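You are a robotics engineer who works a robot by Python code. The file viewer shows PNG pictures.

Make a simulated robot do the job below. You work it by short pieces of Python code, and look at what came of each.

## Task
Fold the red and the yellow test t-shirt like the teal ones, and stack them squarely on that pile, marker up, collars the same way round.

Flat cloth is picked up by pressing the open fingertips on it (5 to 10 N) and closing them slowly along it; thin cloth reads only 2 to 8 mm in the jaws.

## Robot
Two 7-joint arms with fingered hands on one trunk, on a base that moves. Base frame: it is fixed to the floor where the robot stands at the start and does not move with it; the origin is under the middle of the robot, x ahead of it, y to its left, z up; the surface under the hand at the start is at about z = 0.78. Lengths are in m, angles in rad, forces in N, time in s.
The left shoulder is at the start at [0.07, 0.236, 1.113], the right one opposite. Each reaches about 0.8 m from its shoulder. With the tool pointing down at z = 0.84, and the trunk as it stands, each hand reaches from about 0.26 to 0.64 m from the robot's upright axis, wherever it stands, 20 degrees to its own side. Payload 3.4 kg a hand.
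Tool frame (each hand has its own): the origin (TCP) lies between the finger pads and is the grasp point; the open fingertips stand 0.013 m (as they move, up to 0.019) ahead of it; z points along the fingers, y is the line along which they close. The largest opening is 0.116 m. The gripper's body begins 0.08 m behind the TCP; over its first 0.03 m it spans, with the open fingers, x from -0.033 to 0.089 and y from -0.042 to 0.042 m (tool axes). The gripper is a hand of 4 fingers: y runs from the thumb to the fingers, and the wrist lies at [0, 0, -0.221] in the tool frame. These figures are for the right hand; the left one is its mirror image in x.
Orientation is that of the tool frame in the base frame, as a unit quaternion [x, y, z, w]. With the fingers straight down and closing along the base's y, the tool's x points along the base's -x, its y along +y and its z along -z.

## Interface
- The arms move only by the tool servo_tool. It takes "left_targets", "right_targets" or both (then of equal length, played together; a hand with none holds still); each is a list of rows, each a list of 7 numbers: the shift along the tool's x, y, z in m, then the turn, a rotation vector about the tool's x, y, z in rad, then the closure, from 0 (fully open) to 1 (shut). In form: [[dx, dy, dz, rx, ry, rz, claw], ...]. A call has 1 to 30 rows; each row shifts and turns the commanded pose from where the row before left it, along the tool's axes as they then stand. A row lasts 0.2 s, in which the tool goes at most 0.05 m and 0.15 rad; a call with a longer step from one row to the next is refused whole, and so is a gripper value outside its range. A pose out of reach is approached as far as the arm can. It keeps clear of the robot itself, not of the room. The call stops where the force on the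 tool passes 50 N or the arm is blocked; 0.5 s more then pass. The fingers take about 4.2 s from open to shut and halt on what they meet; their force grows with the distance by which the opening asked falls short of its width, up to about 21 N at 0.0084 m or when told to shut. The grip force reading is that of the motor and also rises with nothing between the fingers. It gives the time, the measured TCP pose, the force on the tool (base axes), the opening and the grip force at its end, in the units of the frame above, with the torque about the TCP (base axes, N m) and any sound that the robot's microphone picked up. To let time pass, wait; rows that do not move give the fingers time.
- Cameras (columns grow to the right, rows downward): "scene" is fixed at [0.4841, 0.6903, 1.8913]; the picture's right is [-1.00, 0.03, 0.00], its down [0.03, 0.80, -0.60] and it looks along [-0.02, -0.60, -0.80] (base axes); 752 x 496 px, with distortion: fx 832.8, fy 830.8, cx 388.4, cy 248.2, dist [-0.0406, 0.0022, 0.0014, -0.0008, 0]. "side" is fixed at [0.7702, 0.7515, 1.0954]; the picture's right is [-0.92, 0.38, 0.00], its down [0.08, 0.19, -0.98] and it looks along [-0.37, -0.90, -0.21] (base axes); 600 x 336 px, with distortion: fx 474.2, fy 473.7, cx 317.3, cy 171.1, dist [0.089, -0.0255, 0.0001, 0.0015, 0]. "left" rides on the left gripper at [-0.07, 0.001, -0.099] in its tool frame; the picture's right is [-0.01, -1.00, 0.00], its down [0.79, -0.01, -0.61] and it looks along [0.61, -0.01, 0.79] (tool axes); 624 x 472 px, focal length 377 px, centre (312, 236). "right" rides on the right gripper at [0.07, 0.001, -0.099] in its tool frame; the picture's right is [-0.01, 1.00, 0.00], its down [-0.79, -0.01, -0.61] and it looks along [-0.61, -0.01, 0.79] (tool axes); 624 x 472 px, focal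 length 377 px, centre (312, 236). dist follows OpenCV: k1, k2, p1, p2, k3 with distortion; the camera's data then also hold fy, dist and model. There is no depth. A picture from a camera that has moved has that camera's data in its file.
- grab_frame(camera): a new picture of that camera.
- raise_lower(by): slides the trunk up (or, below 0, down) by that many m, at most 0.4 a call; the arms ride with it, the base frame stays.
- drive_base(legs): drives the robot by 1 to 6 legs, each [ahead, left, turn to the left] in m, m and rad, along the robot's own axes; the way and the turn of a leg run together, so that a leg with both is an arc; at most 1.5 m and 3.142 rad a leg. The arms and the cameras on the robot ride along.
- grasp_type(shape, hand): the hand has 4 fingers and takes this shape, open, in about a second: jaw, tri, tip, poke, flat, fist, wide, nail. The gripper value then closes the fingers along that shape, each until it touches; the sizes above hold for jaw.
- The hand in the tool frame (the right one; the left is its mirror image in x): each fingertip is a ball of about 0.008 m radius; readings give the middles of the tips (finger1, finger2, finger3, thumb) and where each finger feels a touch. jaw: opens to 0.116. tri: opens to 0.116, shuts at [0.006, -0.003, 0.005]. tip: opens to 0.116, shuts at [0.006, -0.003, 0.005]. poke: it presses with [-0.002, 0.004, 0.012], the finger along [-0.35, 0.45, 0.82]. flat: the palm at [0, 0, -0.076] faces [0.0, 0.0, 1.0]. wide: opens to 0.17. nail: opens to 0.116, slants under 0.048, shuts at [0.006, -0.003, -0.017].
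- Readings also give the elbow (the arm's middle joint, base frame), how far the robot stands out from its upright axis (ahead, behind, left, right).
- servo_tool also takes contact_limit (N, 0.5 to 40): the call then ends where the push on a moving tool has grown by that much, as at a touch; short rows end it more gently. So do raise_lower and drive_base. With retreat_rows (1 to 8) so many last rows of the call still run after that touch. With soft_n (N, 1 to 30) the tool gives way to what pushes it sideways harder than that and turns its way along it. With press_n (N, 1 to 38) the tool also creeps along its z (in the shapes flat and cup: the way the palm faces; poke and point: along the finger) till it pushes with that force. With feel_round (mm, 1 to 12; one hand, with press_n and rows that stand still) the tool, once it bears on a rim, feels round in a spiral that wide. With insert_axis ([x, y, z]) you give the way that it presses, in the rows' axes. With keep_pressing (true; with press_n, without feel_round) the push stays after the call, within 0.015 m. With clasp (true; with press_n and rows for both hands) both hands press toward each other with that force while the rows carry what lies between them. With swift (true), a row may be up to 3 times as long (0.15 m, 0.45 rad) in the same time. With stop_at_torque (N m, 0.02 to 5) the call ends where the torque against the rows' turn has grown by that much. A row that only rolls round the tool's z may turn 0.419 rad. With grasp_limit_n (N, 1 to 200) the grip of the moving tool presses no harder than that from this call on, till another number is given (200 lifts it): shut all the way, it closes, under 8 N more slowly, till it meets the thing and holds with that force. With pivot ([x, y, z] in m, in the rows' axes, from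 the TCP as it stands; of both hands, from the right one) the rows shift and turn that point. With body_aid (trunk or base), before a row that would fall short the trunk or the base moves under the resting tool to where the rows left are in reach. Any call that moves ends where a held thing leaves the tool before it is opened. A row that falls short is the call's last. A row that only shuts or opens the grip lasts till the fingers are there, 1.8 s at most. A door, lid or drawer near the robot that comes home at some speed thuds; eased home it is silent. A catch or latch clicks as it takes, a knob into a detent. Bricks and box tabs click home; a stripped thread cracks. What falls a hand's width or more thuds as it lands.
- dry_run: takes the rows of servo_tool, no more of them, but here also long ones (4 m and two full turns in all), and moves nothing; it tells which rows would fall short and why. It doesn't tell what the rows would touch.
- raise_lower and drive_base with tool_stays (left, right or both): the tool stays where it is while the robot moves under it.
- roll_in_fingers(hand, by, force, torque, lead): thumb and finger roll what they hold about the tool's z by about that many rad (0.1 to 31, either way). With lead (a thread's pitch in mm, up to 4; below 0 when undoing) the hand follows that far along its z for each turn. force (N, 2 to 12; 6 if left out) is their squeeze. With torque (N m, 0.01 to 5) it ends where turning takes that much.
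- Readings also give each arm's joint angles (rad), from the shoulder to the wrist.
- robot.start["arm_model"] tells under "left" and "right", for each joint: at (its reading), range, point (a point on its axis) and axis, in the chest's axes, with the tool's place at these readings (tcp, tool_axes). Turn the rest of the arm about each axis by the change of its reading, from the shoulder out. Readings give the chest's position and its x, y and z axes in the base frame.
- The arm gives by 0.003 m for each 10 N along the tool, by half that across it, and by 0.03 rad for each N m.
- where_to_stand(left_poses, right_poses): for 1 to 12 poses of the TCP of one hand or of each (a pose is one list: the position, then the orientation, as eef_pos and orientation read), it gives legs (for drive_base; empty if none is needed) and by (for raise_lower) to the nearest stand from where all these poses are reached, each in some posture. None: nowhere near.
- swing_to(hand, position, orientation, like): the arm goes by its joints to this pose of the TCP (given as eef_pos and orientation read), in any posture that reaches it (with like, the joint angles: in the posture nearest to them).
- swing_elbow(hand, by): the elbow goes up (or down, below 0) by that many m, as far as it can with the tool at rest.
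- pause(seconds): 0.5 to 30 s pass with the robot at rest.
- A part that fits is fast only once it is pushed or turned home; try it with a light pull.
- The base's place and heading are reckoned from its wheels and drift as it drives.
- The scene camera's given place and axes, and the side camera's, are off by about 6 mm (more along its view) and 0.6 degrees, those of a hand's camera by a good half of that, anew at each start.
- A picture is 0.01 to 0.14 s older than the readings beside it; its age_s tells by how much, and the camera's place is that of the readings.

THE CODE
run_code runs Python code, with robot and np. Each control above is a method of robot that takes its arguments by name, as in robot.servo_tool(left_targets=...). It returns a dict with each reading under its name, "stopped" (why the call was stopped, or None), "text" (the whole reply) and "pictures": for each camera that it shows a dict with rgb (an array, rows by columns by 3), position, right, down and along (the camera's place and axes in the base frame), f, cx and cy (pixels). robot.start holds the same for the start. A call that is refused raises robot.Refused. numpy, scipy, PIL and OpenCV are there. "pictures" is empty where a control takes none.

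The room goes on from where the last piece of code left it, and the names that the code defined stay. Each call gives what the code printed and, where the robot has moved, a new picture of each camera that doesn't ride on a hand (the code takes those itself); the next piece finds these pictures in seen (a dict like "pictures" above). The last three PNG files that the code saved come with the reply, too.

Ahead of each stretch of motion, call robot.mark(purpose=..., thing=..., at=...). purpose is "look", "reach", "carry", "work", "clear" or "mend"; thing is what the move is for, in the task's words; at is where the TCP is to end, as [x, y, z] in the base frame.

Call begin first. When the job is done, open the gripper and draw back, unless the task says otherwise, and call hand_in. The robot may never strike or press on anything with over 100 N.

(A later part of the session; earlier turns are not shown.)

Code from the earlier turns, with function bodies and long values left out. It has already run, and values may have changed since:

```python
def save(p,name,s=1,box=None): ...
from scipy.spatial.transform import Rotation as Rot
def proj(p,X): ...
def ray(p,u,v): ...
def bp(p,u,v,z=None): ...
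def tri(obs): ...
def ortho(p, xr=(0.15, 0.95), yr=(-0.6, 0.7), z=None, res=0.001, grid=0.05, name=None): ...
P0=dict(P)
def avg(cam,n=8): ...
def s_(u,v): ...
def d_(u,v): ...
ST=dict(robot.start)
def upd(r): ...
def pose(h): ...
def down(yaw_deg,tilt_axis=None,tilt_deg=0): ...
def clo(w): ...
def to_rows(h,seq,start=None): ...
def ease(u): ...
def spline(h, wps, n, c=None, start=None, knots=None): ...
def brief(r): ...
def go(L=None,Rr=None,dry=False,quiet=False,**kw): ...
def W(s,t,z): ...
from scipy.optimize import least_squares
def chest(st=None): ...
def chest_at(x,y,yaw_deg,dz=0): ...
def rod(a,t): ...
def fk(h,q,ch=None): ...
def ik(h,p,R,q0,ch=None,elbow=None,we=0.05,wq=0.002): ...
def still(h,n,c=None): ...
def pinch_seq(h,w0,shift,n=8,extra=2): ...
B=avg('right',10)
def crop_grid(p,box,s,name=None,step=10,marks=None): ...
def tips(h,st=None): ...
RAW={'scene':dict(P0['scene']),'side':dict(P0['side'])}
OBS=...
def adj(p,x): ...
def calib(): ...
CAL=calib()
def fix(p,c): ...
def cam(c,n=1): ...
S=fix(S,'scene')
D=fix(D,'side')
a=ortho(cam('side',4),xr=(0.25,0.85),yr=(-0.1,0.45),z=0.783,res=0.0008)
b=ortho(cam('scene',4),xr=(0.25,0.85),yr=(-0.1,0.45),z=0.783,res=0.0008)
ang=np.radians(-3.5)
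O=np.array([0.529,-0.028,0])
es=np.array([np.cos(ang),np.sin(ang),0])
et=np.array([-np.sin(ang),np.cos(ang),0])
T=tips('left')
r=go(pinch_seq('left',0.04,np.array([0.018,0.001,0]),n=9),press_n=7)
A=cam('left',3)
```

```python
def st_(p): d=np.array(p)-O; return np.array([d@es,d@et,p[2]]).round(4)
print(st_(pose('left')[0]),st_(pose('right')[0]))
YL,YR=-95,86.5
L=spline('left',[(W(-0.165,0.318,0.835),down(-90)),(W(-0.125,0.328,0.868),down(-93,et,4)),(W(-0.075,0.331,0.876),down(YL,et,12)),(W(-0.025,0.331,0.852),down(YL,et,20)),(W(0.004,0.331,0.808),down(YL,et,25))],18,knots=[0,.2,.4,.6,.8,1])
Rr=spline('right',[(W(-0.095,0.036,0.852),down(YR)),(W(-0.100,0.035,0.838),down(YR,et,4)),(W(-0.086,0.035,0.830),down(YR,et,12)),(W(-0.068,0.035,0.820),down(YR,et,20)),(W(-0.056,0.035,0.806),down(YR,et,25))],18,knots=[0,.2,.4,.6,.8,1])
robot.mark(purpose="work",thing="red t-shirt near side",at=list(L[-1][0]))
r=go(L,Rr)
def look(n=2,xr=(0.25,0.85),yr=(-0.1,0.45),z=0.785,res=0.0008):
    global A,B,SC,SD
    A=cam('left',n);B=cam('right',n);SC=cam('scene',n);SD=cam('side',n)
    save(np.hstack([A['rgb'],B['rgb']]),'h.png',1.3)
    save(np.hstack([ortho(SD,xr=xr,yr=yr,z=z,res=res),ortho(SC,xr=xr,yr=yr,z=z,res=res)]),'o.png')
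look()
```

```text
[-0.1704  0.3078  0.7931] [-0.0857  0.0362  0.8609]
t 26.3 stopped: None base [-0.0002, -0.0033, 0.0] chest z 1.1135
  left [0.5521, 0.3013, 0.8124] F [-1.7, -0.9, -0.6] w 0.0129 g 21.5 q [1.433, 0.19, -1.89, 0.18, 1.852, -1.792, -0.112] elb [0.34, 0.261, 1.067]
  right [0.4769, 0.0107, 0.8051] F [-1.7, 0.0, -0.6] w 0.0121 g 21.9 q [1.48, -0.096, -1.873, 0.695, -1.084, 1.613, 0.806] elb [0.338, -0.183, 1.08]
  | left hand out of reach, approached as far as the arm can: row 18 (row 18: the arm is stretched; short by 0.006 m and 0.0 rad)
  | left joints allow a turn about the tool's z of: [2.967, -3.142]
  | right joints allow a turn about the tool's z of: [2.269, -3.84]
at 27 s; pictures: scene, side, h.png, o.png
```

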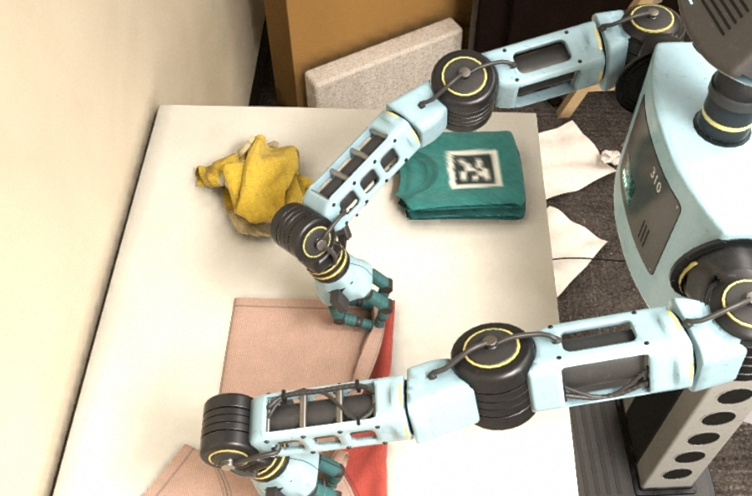

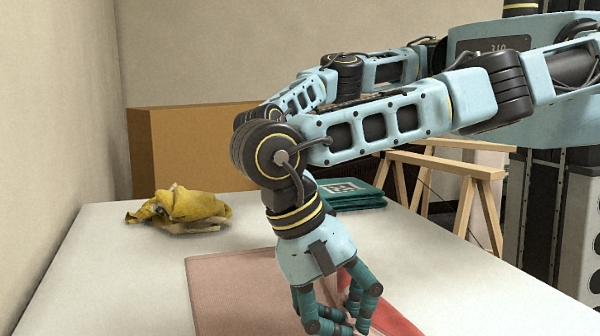

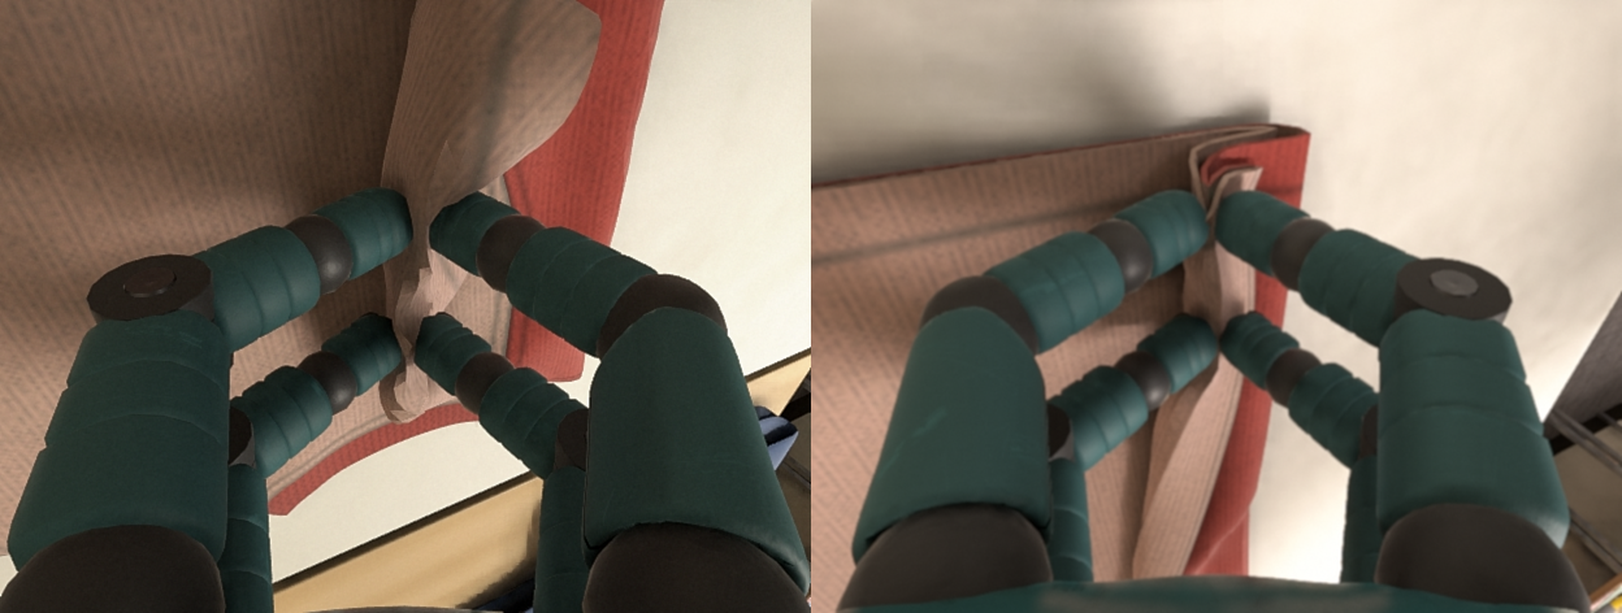

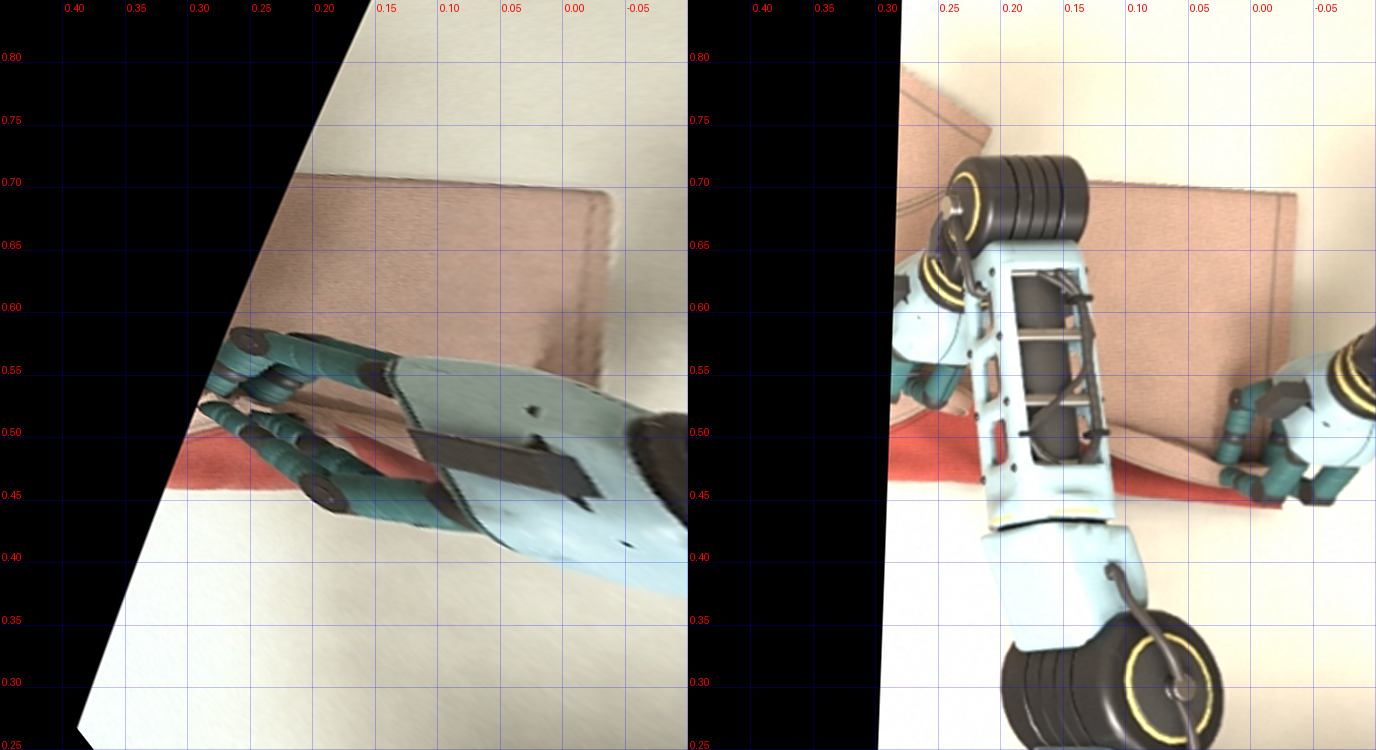

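```python
robot.mark(purpose="clear",thing="red t-shirt near side",at=list(W(0.03,0.33,0.90)))
L=spline('left',[(W(0.012,0.331,0.812),down(YL,et,20)),(W(0.028,0.331,0.826),down(YL,et,14)),(W(0.03,0.33,0.90),down(YL))],12,c=lambda u:clo(min(0.034,0.075*u)),knots=[0,.3,.55,1])
Rr=spline('right',[(W(-0.044,0.035,0.807),down(YR,et,25)),(W(-0.024,0.035,0.820),down(YR,et,20)),(W(0.0,0.033,0.90),down(YR))],12,c=lambda u:clo(min(0.034,0.075*u)),knots=[0,.3,.55,1])
r=go(L,Rr)
look()
```

```text
t 29.5 stopped: None base [-0.0002, -0.0033, 0.0] chest z 1.1126
  left [0.5767, 0.2998, 0.9006] F [-0.3, -0.6, -0.6] w 0.0331 g 0.1 q [1.742, 0.752, -1.819, 1.213, 1.735, -1.491, 0.353] elb [0.287, 0.403, 1.143]
  right [0.5303, 0.0047, 0.9004] F [0.4, 0.2, -0.3] w 0.0324 g 0.0 q [1.791, 0.094, -1.878, 1.15, -1.251, 1.405, 1.056] elb [0.34, -0.234, 1.164]
  | left joints allow a turn about the tool's z of: [3.316, -2.618]
  | right joints allow a turn about the tool's z of: [2.269, -4.014]
at 30 s; pictures: scene, side, h.png, o.png
```

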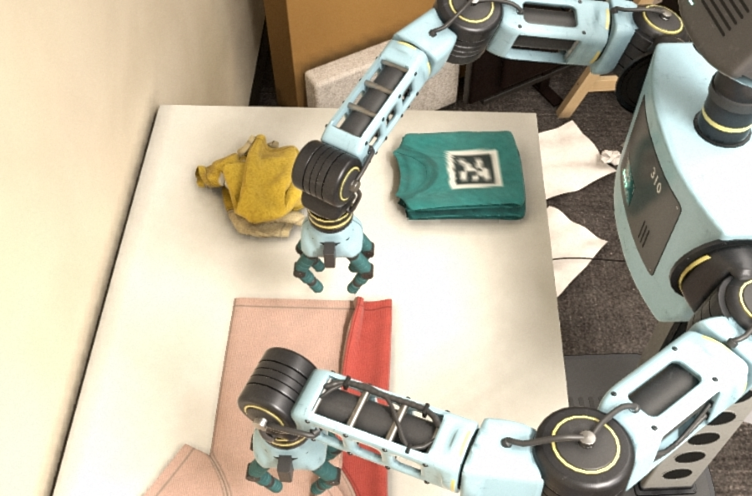

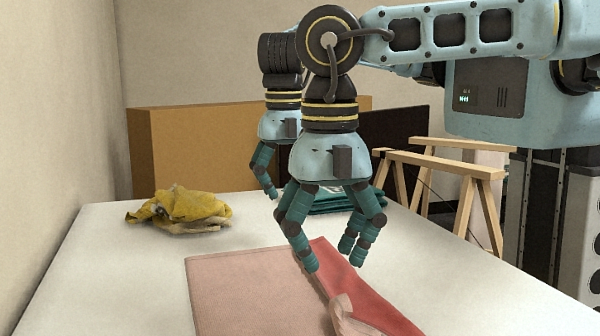

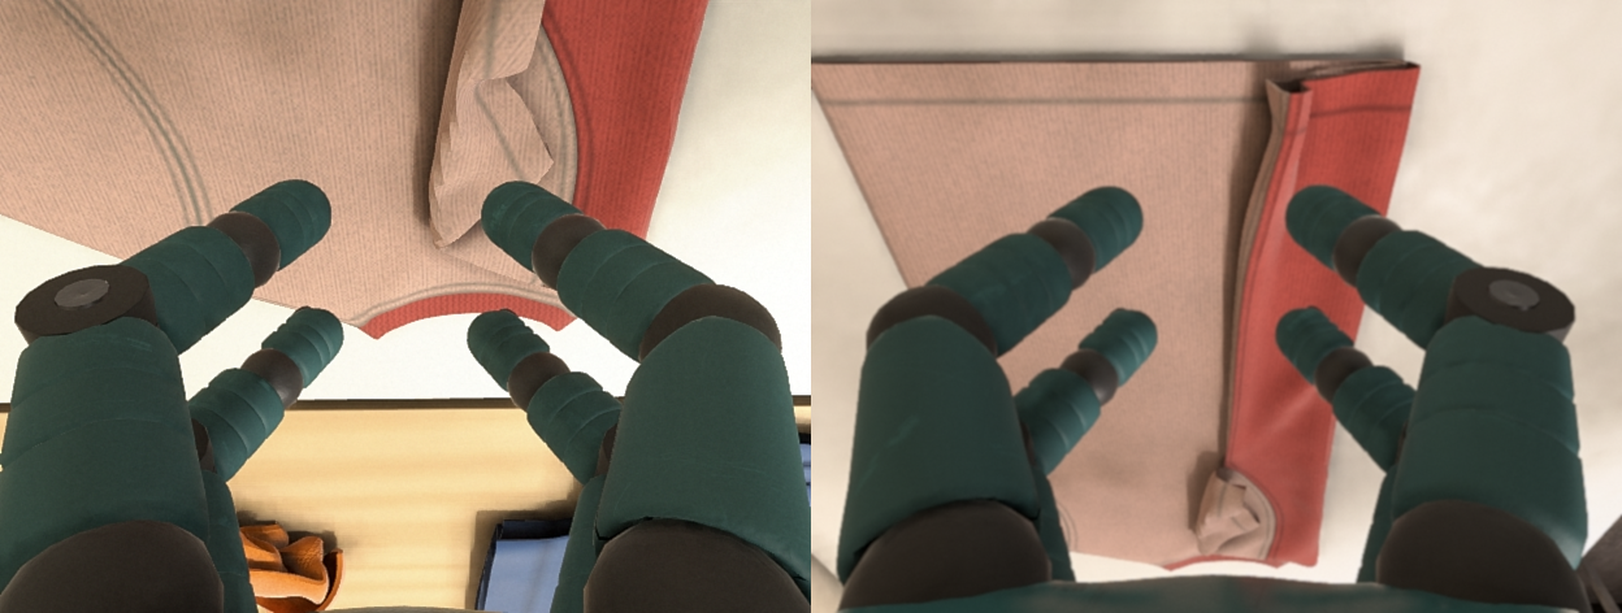

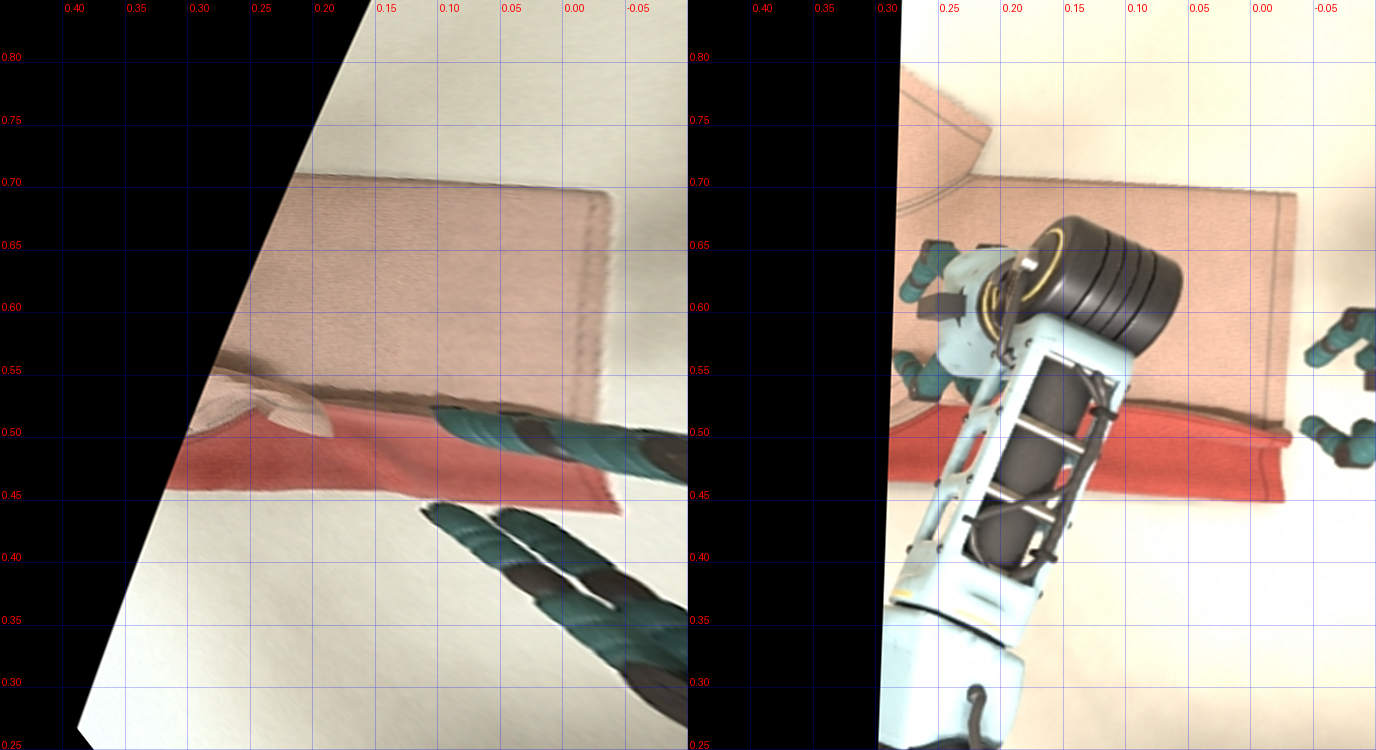

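```python
A=cam('left',6);B=cam('right',6);SD=cam('side',6)
crop_grid(A,(290,0,500,230),5,'a.png',step=20)
crop_grid(B,(270,330,420,450),7,'b.png',step=20)
crop_grid(SD,(280,260,440,336),8,'d.png',step=20)
```

```text
at 30 s; pictures: a.png, b.png, d.png
```

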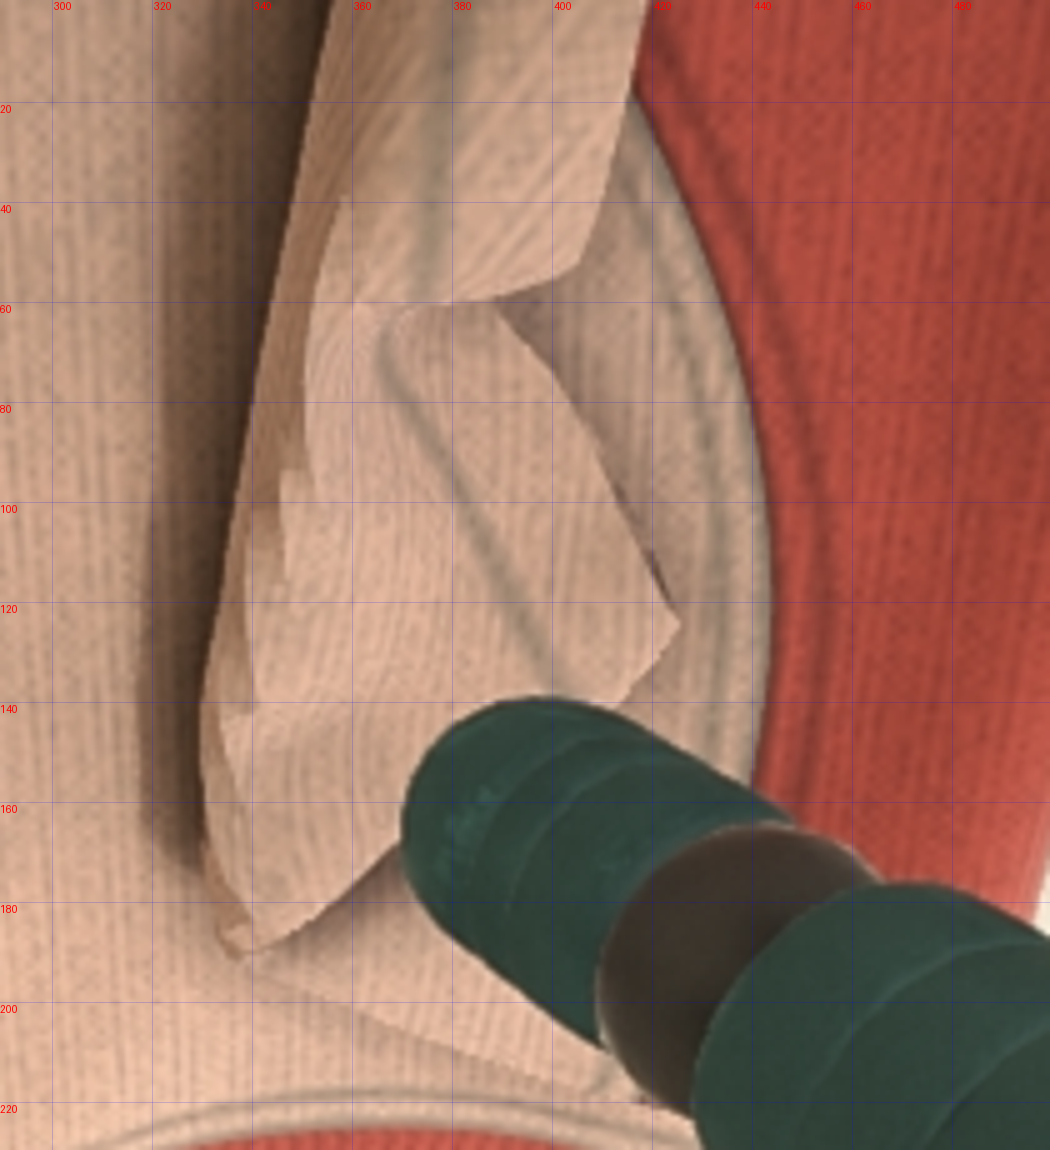

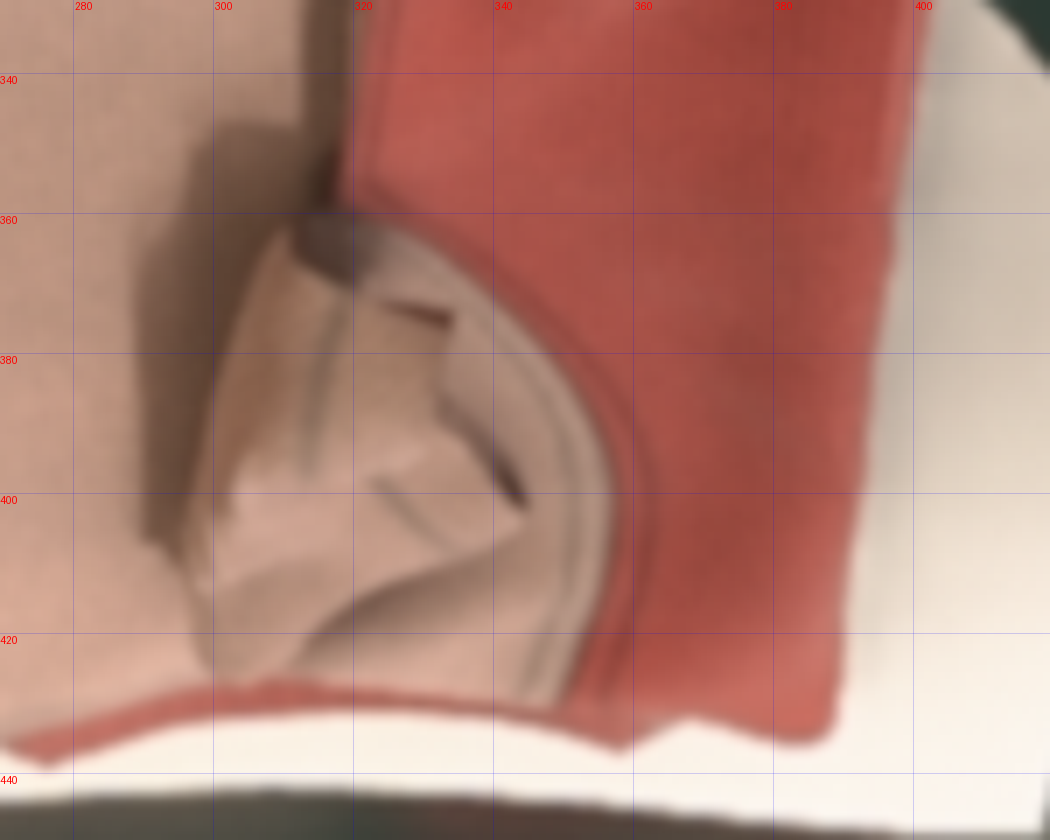

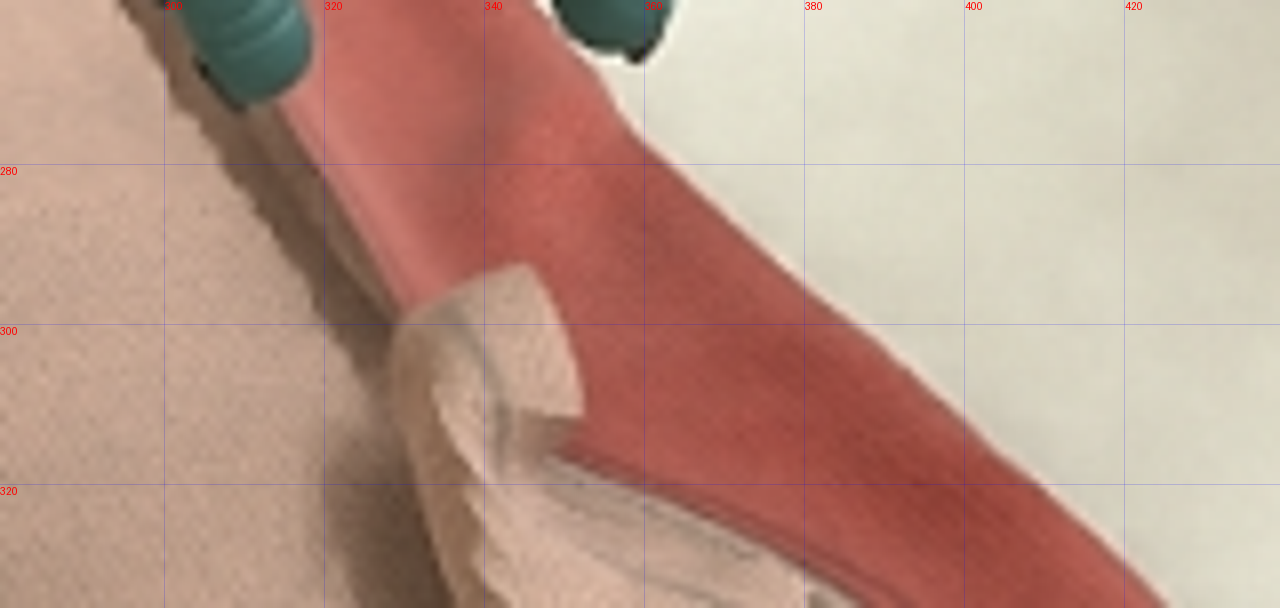

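```python
for n,o in dict(cuffA=[(B,334,374),(SD,345,292.5)],kink=[(A,406,52),(SD,352,311),(B,332,388)],cuffB=[(A,426,125),(B,345,403)],top=[(A,338,191),(B,301,426)],seam=[(A,443,105),(B,357,402)]).items():
    X,e=tri(o); print(n,X.round(3),st_(X),e)
for n,(u,v) in dict(neckfar=(289,260),necknear=(436,254),shfar=(157,178)).items(): print(n,bp(A,u,v,0.783).round(4),st_(bp(A,u,v,0.783)))
for n,(u,v) in dict(cuffAfar=(188,446),pitfar=(212,458),hemfar=(234.5,298),hemnear=(391,301),edge=(387,490)).items(): print(n,bp(SC,u,v,0.783).round(4),st_(bp(SC,u,v,0.783)))
print(robot.where_to_stand(left_poses=[list(W(0.225,0.33,0.795))+list(down(-93).as_quat())],right_poses=[list(W(0.15,0.03,0.795))+list(down(87).as_quat())])['text'])
```

```text
cuffA [0.525 0.232 0.811] [-0.0198  0.2592  0.8109] [array([1.4, 0.6]), array([-0.9,  0.4])]
kink [0.53  0.269 0.804] [-0.0171  0.2968  0.8037] [array([-0.5, -5.7]), array([1.5, 1.3]), array([-1. ,  2.3])]
cuffB [0.515 0.312 0.794] [-0.0346  0.3386  0.7941] [array([-2.8, -0.6]), array([1.4, 0.5])]
top [0.565 0.349 0.798] [0.013  0.3784 0.7979] [array([-1. , -0.1]), array([0.6, 0.1])]
seam [0.506 0.301 0.799] [-0.0432  0.3267  0.7986] [array([2.2, 0.4]), array([-1.1, -0.5])]
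neckfar [0.6031 0.4153 0.783 ] [0.0469 0.447  0.783 ]
necknear [0.4924 0.418  0.783 ] [-0.0637  0.4429  0.783 ]
shfar [0.6803 0.3392 0.783 ] [0.1286 0.3758 0.783 ]
cuffAfar [0.7426 0.2099 0.783 ] [0.1987 0.2505 0.783 ]
pitfar [0.7073 0.2288 0.783 ] [0.1623 0.2672 0.783 ]
hemfar [ 0.6955 -0.0373  0.783 ] [0.1667 0.0009 0.783 ]
hemnear [ 0.4483 -0.0239  0.783 ] [-0.0808 -0.0008  0.783 ]
edge [0.465  0.2823 0.783 ] [-0.0828  0.3058  0.783 ]
legs: [[0.225, 0.15, 0.0]]
by: -0.1
at 30 s; pictures: scene, side
```

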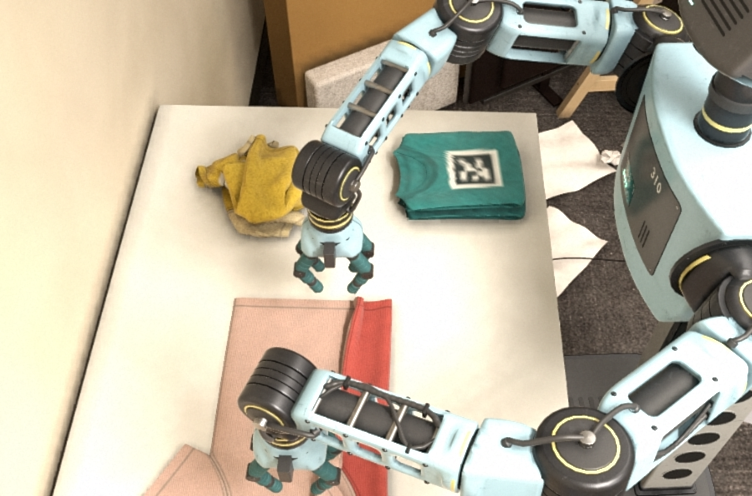

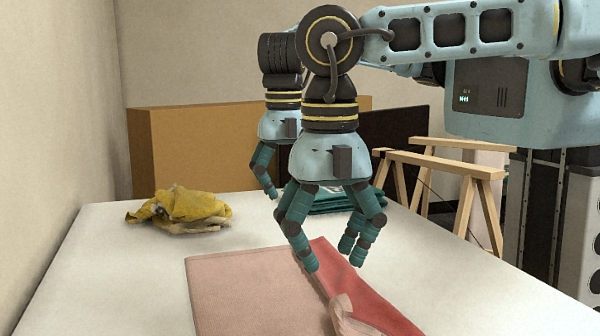

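```python
YL=-93.5
wp=[(W(-0.030,0.294,0.850),down(YL,et,-20)),(W(-0.028,0.293,0.817),down(YL,et,-25)),(W(0.02,0.293,0.816),down(YL,et,-25)),(W(0.07,0.295,0.819),down(YL,et,-25)),(W(0.09,0.315,0.88),down(YL,et,-18))]
L=spline('left',wp,20,knots=[0,.22,.36,.55,.75,1])
go(L,dry=True)
for bx,by,dz in [(0.15,0.03,0),(0.17,0.03,0),(0.17,0.05,-0.05)]:
    ch=chest_at(bx,by,0,dz)
    for h,p,y in [('left',W(0.205,0.33,0.795),-93.5),('right',W(0.14,0.035,0.795),86.5)]:
        q,e,er,pts=ik(h,p,down(y),np.array(ST[h+'_joint angles']),ch); print(bx,h,q.round(2),round(e,4),round(er,3))
robot.mark(purpose="work",thing="red t-shirt near sleeve",at=list(wp[-1][0]))
r=go(L)
look()
```

```text
left_targets n 20 max step 0.024 0.087
every row is in reach
left fingertips at the last pose, as now bent (base frame): [[0.662, 0.26, 0.883], [0.664, 0.298, 0.883], [0.617, 0.301, 0.868], [0.615, 0.263, 0.868]]
0.15 left [ 1.51  0.5  -1.84  0.92  1.72 -1.3   0.34] 0.0 0.0
0.15 right [ 1.63  0.19 -2.    1.24 -1.37  1.21  1.07] 0.0 0.0
0.17 left [ 1.54  0.59 -1.86  1.09  1.69 -1.29  0.42] 0.0 0.0
0.17 right [ 1.66  0.22 -2.01  1.36 -1.39  1.19  1.14] 0.0 0.0
0.17 left [ 1.63  0.59 -1.84  1.15  1.71 -1.38  0.48] 0.0 0.0
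0.17 right [ 1.76  0.32 -1.97  1.45 -1.34  1.26  1.13] 0.0 0.0
t 34.0 stopped: None base [-0.0002, -0.0033, 0.0] chest z 1.1141
  left [0.6382, 0.2802, 0.8801] F [0.9, 0.1, -0.1] w 0.0331 g 0.0 q [1.686, 0.756, -1.824, 1.278, 1.55, -1.141, 0.483] elb [0.288, 0.403, 1.132]
  right [0.5301, 0.0048, 0.9003] F [-0.3, 0.1, -0.4] w 0.0324 g 0.1 q [1.787, 0.093, -1.878, 1.148, -1.251, 1.403, 1.056] elb [0.34, -0.234, 1.165]
  | left joints allow a turn about the tool's z of: [3.491, -2.443]
at 34 s; pictures: scene, side, h.png, o.png
```

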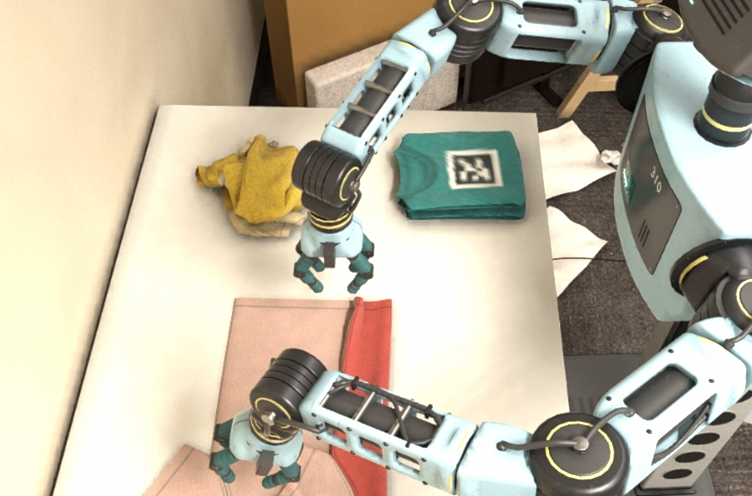

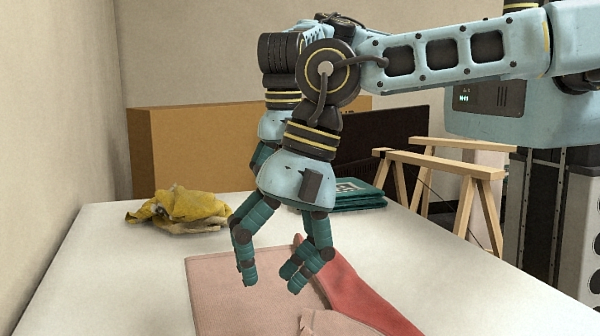

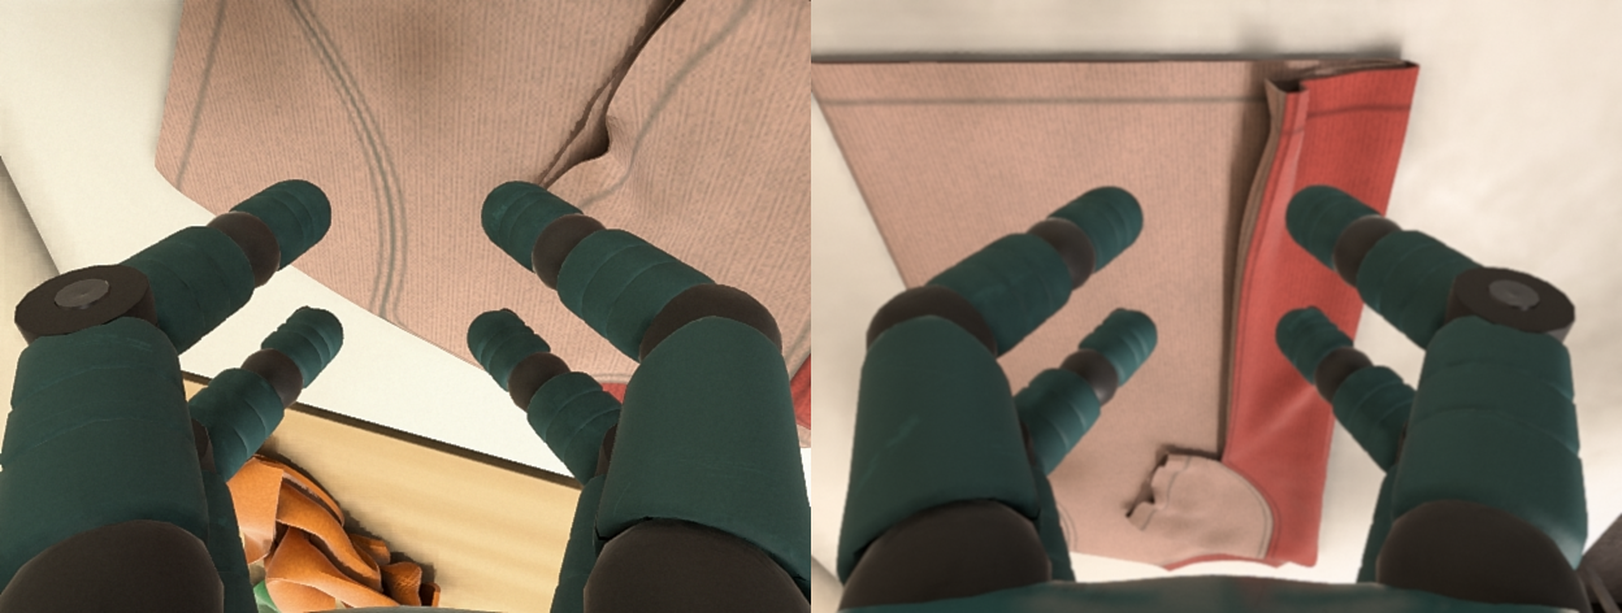

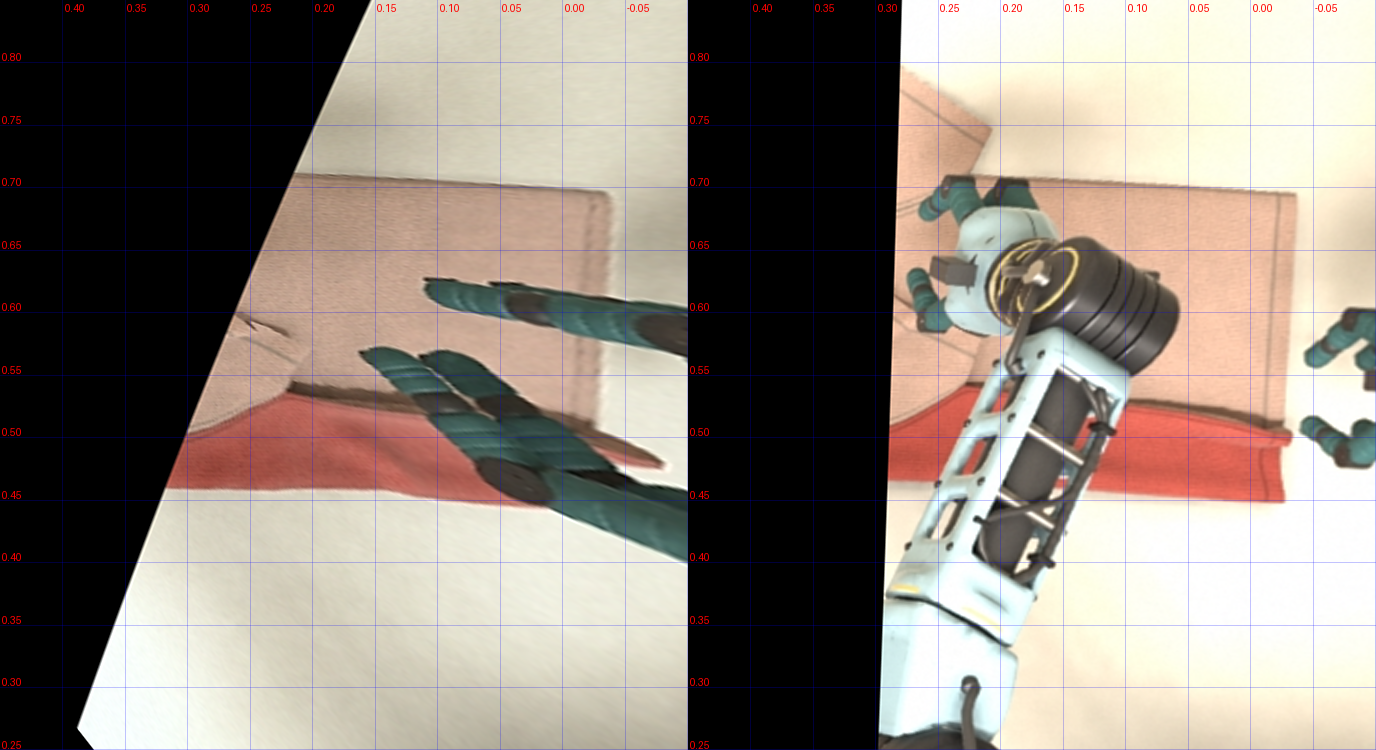

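```python
wp=[(W(-0.030,0.031,0.850),down(YR,et,-20)),(W(-0.031,0.031,0.816),down(YR,et,-25)),(W(-0.003,0.031,0.812),down(YR,et,-25)),(W(0.018,0.031,0.811),down(YR,et,-22)),(W(0.01,0.033,0.87),down(YR))]
Rr=spline('right',wp,17,knots=[0,.22,.38,.55,.72,1])
L=spline('left',[(W(0.05,0.322,0.875),down(YL))],17)
robot.mark(purpose="work",thing="red t-shirt hem corner",at=list(wp[-1][0]))
r=go(None,Rr)
robot.mark(purpose="reach",thing="red t-shirt far side",at=list(W(0.2,0.33,0.795)))
r=upd(robot.drive_base(legs=[[0.15,0.0,0.0]])); brief(r)
look()
```

```text
t 37.9 stopped: None base [-0.0002, -0.0033, 0.0] chest z 1.1133
  left [0.6383, 0.2804, 0.8801] F [1.1, 0.2, -0.3] w 0.0331 g 0.3 q [1.688, 0.756, -1.824, 1.279, 1.55, -1.143, 0.483] elb [0.288, 0.403, 1.132]
  right [0.5407, 0.0046, 0.8698] F [0.0, 0.1, -0.4] w 0.0324 g 0.1 q [1.73, 0.066, -1.908, 1.086, -1.272, 1.354, 1.023] elb [0.343, -0.227, 1.148]
  | right joints allow a turn about the tool's z of: [2.094, -4.014]
t 39.9 stopped: None base [0.1491, -0.0001, 0.005] chest z 1.1133
  left [0.7877, 0.2802, 0.8793] F [0.0, -0.2, 0.1] w 0.0331 g 0.1 q [1.686, 0.75, -1.822, 1.269, 1.555, -1.148, 0.478] elb [0.437, 0.402, 1.131]
  right [0.6906, 0.0043, 0.869] F [-0.1, -0.1, -0.3] w 0.0324 g 0.0 q [1.73, 0.065, -1.908, 1.082, -1.272, 1.354, 1.023] elb [0.492, -0.227, 1.147]
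at 40 s; pictures: scene, side, h.png, o.png
```

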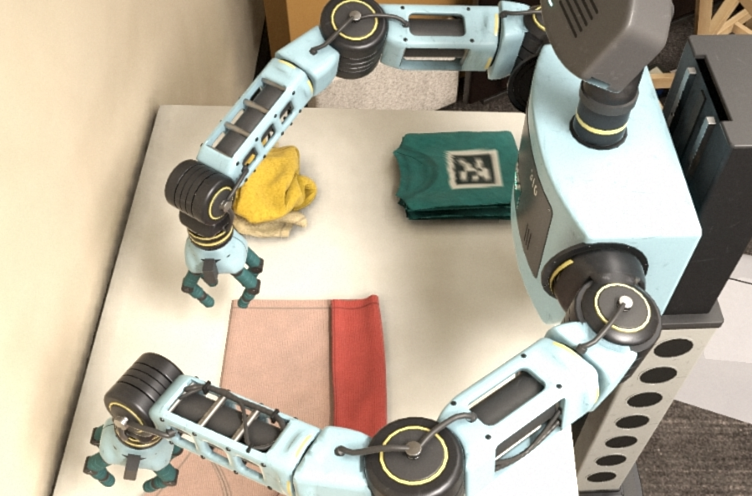

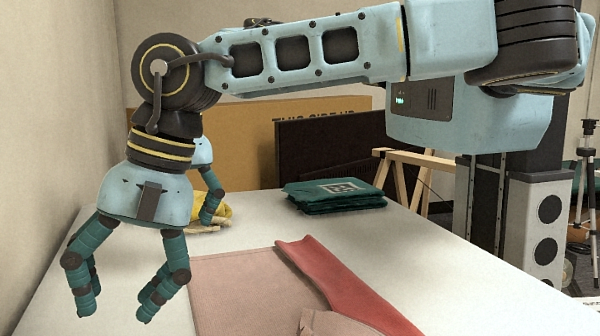

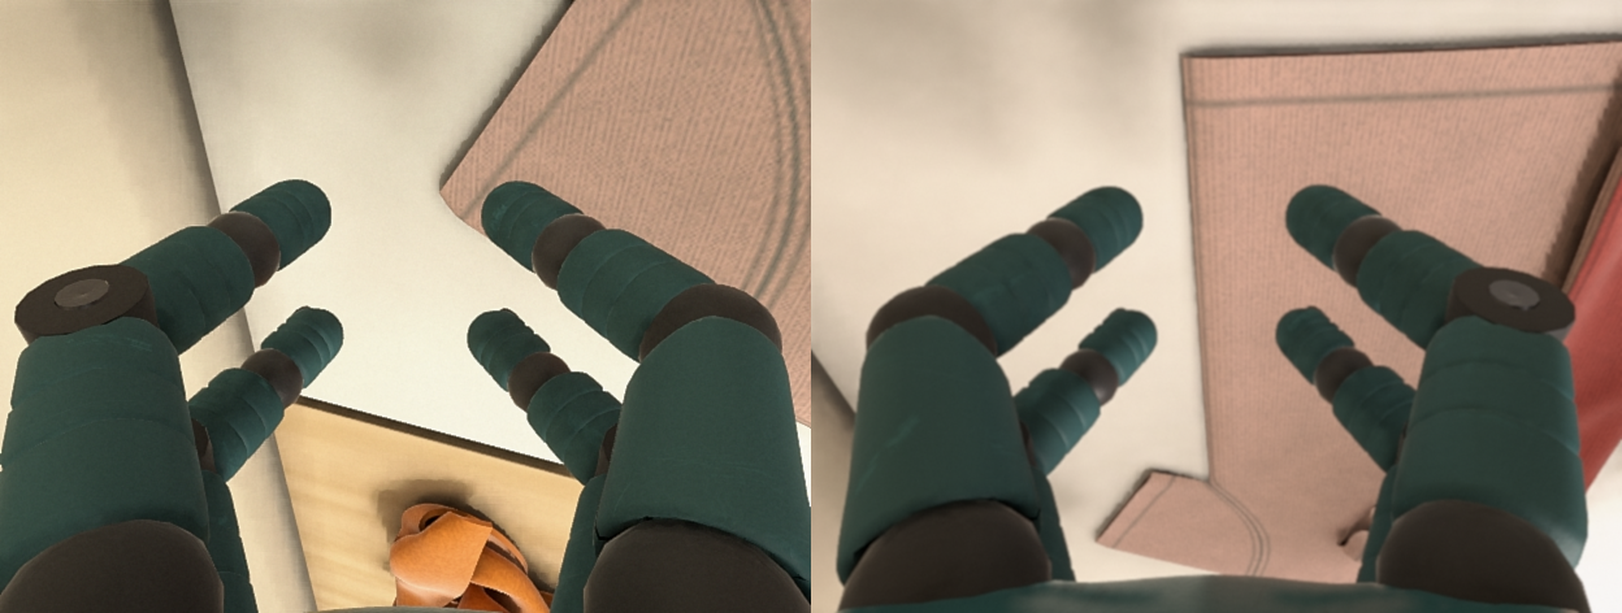

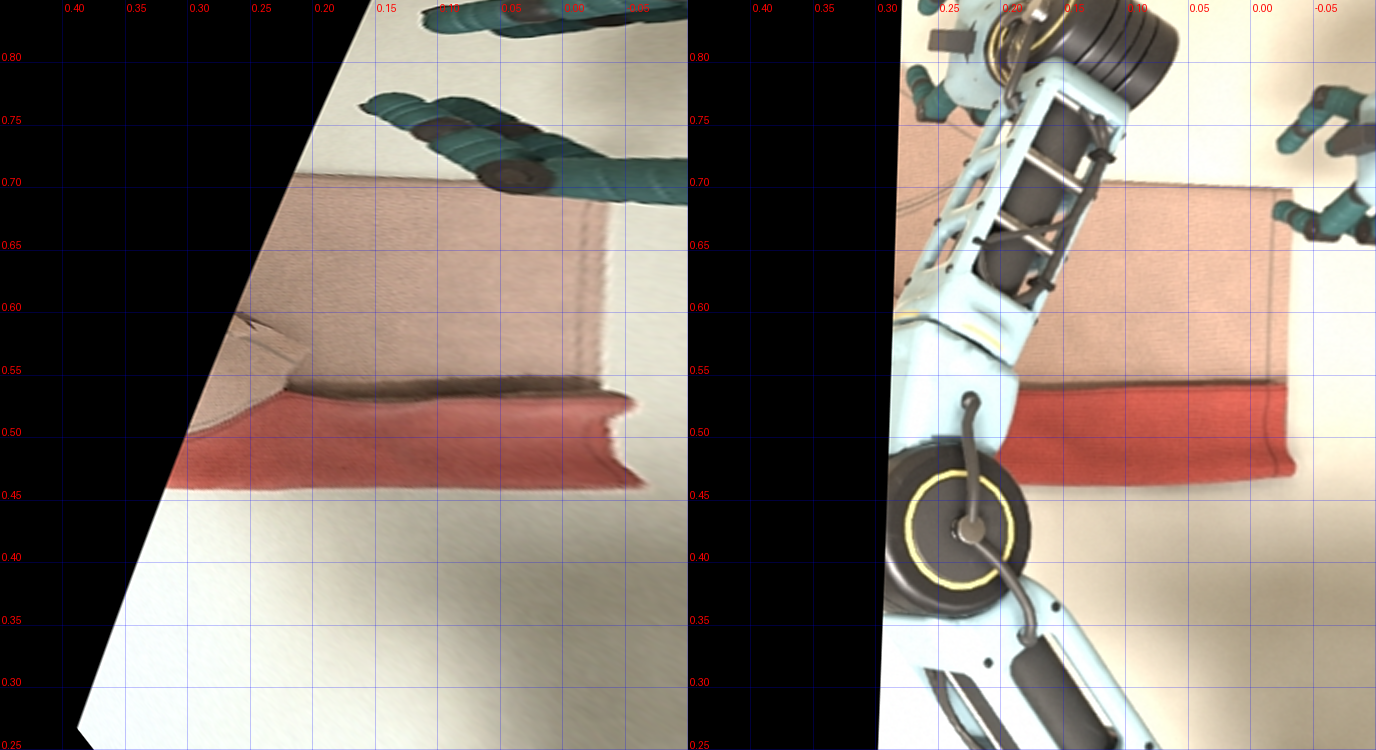

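```python
print('cuffB',st_(bp(A,440/1.3,188/1.3,0.783)),'cuff2',st_(bp(A,572/1.3,0,0.783)),'sh',st_(bp(A,752/1.3,305/1.3,0.783)))
for n,(u,v) in dict(hem=(1182-811,53),pit=(1211-811,480),cuffA=(1151-811,469),cuffB=(1095-811,543),hem2=(1620-811,38)).items(): print(n,st_(bp(B,u/1.3,v/1.3,0.783)))
print('scene hem',st_(bp(SC,231.5,300.3,0.783)))
T=np.vstack([tips('left'),tips('right')])
a=crop_grid(SC,(170,260,280,320),8,marks=T); b=crop_grid(SD,(60,270,170,330),8,marks=T)
save(np.vstack([np.array(a),np.array(b)]),'m.png')
```

```text
cuffB [0.255  0.3391 0.783 ] cuff2 [0.2153 0.2697 0.783 ] sh [0.1247 0.3701 0.783 ]
hem [0.1706 0.0043 0.783 ]
pit [0.1649 0.2574 0.783 ]
cuffA [0.2031 0.2447 0.783 ]
cuffB [0.2545 0.3399 0.783 ]
hem2 [0.0237 0.0012 0.783 ]
scene hem [0.1709 0.0053 0.783 ]
at 40 s; pictures: m.png
```

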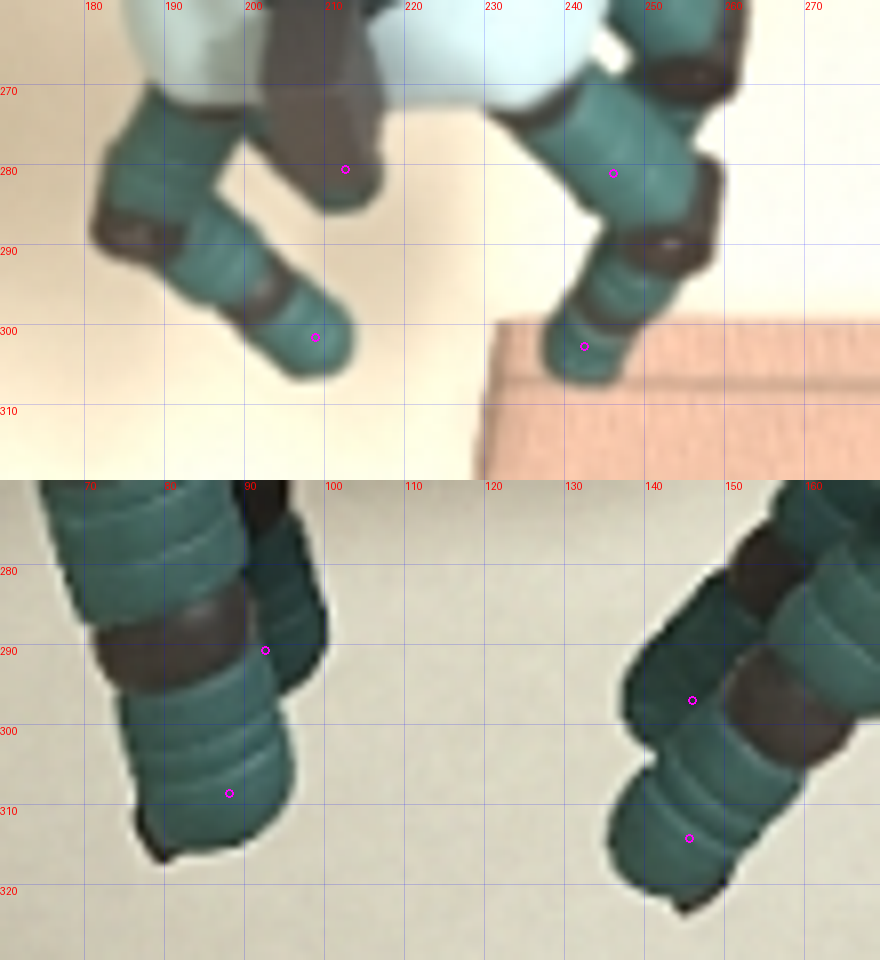

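```python
YL,YR=-93.5,87.5
robot.mark(purpose="reach",thing="red t-shirt far sleeve and hem corner",at=list(W(0.2065,0.33,0.795)))
L=spline('left',[(W(0.208,0.33,0.835),down(YL)),(W(0.2065,0.33,0.800),down(YL))],8,c=clo(0.033))
Rr=spline('right',[(W(0.145,0.037,0.835),down(YR)),(W(0.144,0.037,0.800),down(YR))],8,c=clo(0.026))
r=go(L,Rr,quiet=True)
r=go(still('left',5),still('right',5),press_n=7)
look()
```

```text
t 43.5 stopped: None base [0.1492, -0.0001, 0.005] chest z 1.1134
  left [0.7546, 0.2885, 0.7955] F [-0.6, 0.2, 7.3] w 0.0328 g 0.2 q [1.499, 0.562, -1.799, 0.908, 1.684, -1.319, 0.276] elb [0.464, 0.358, 1.089]
  right [0.6743, -0.0003, 0.7954] F [0.2, -0.2, 6.4] w 0.0257 g 0.0 q [1.613, 0.07, -1.977, 1.122, -1.353, 1.227, 1.054] elb [0.494, -0.229, 1.114]
  | left joints allow a turn about the tool's z of: [3.142, -2.793]
  | right joints allow a turn about the tool's z of: [1.92, -4.014]
at 44 s; pictures: scene, side, h.png, o.png
```

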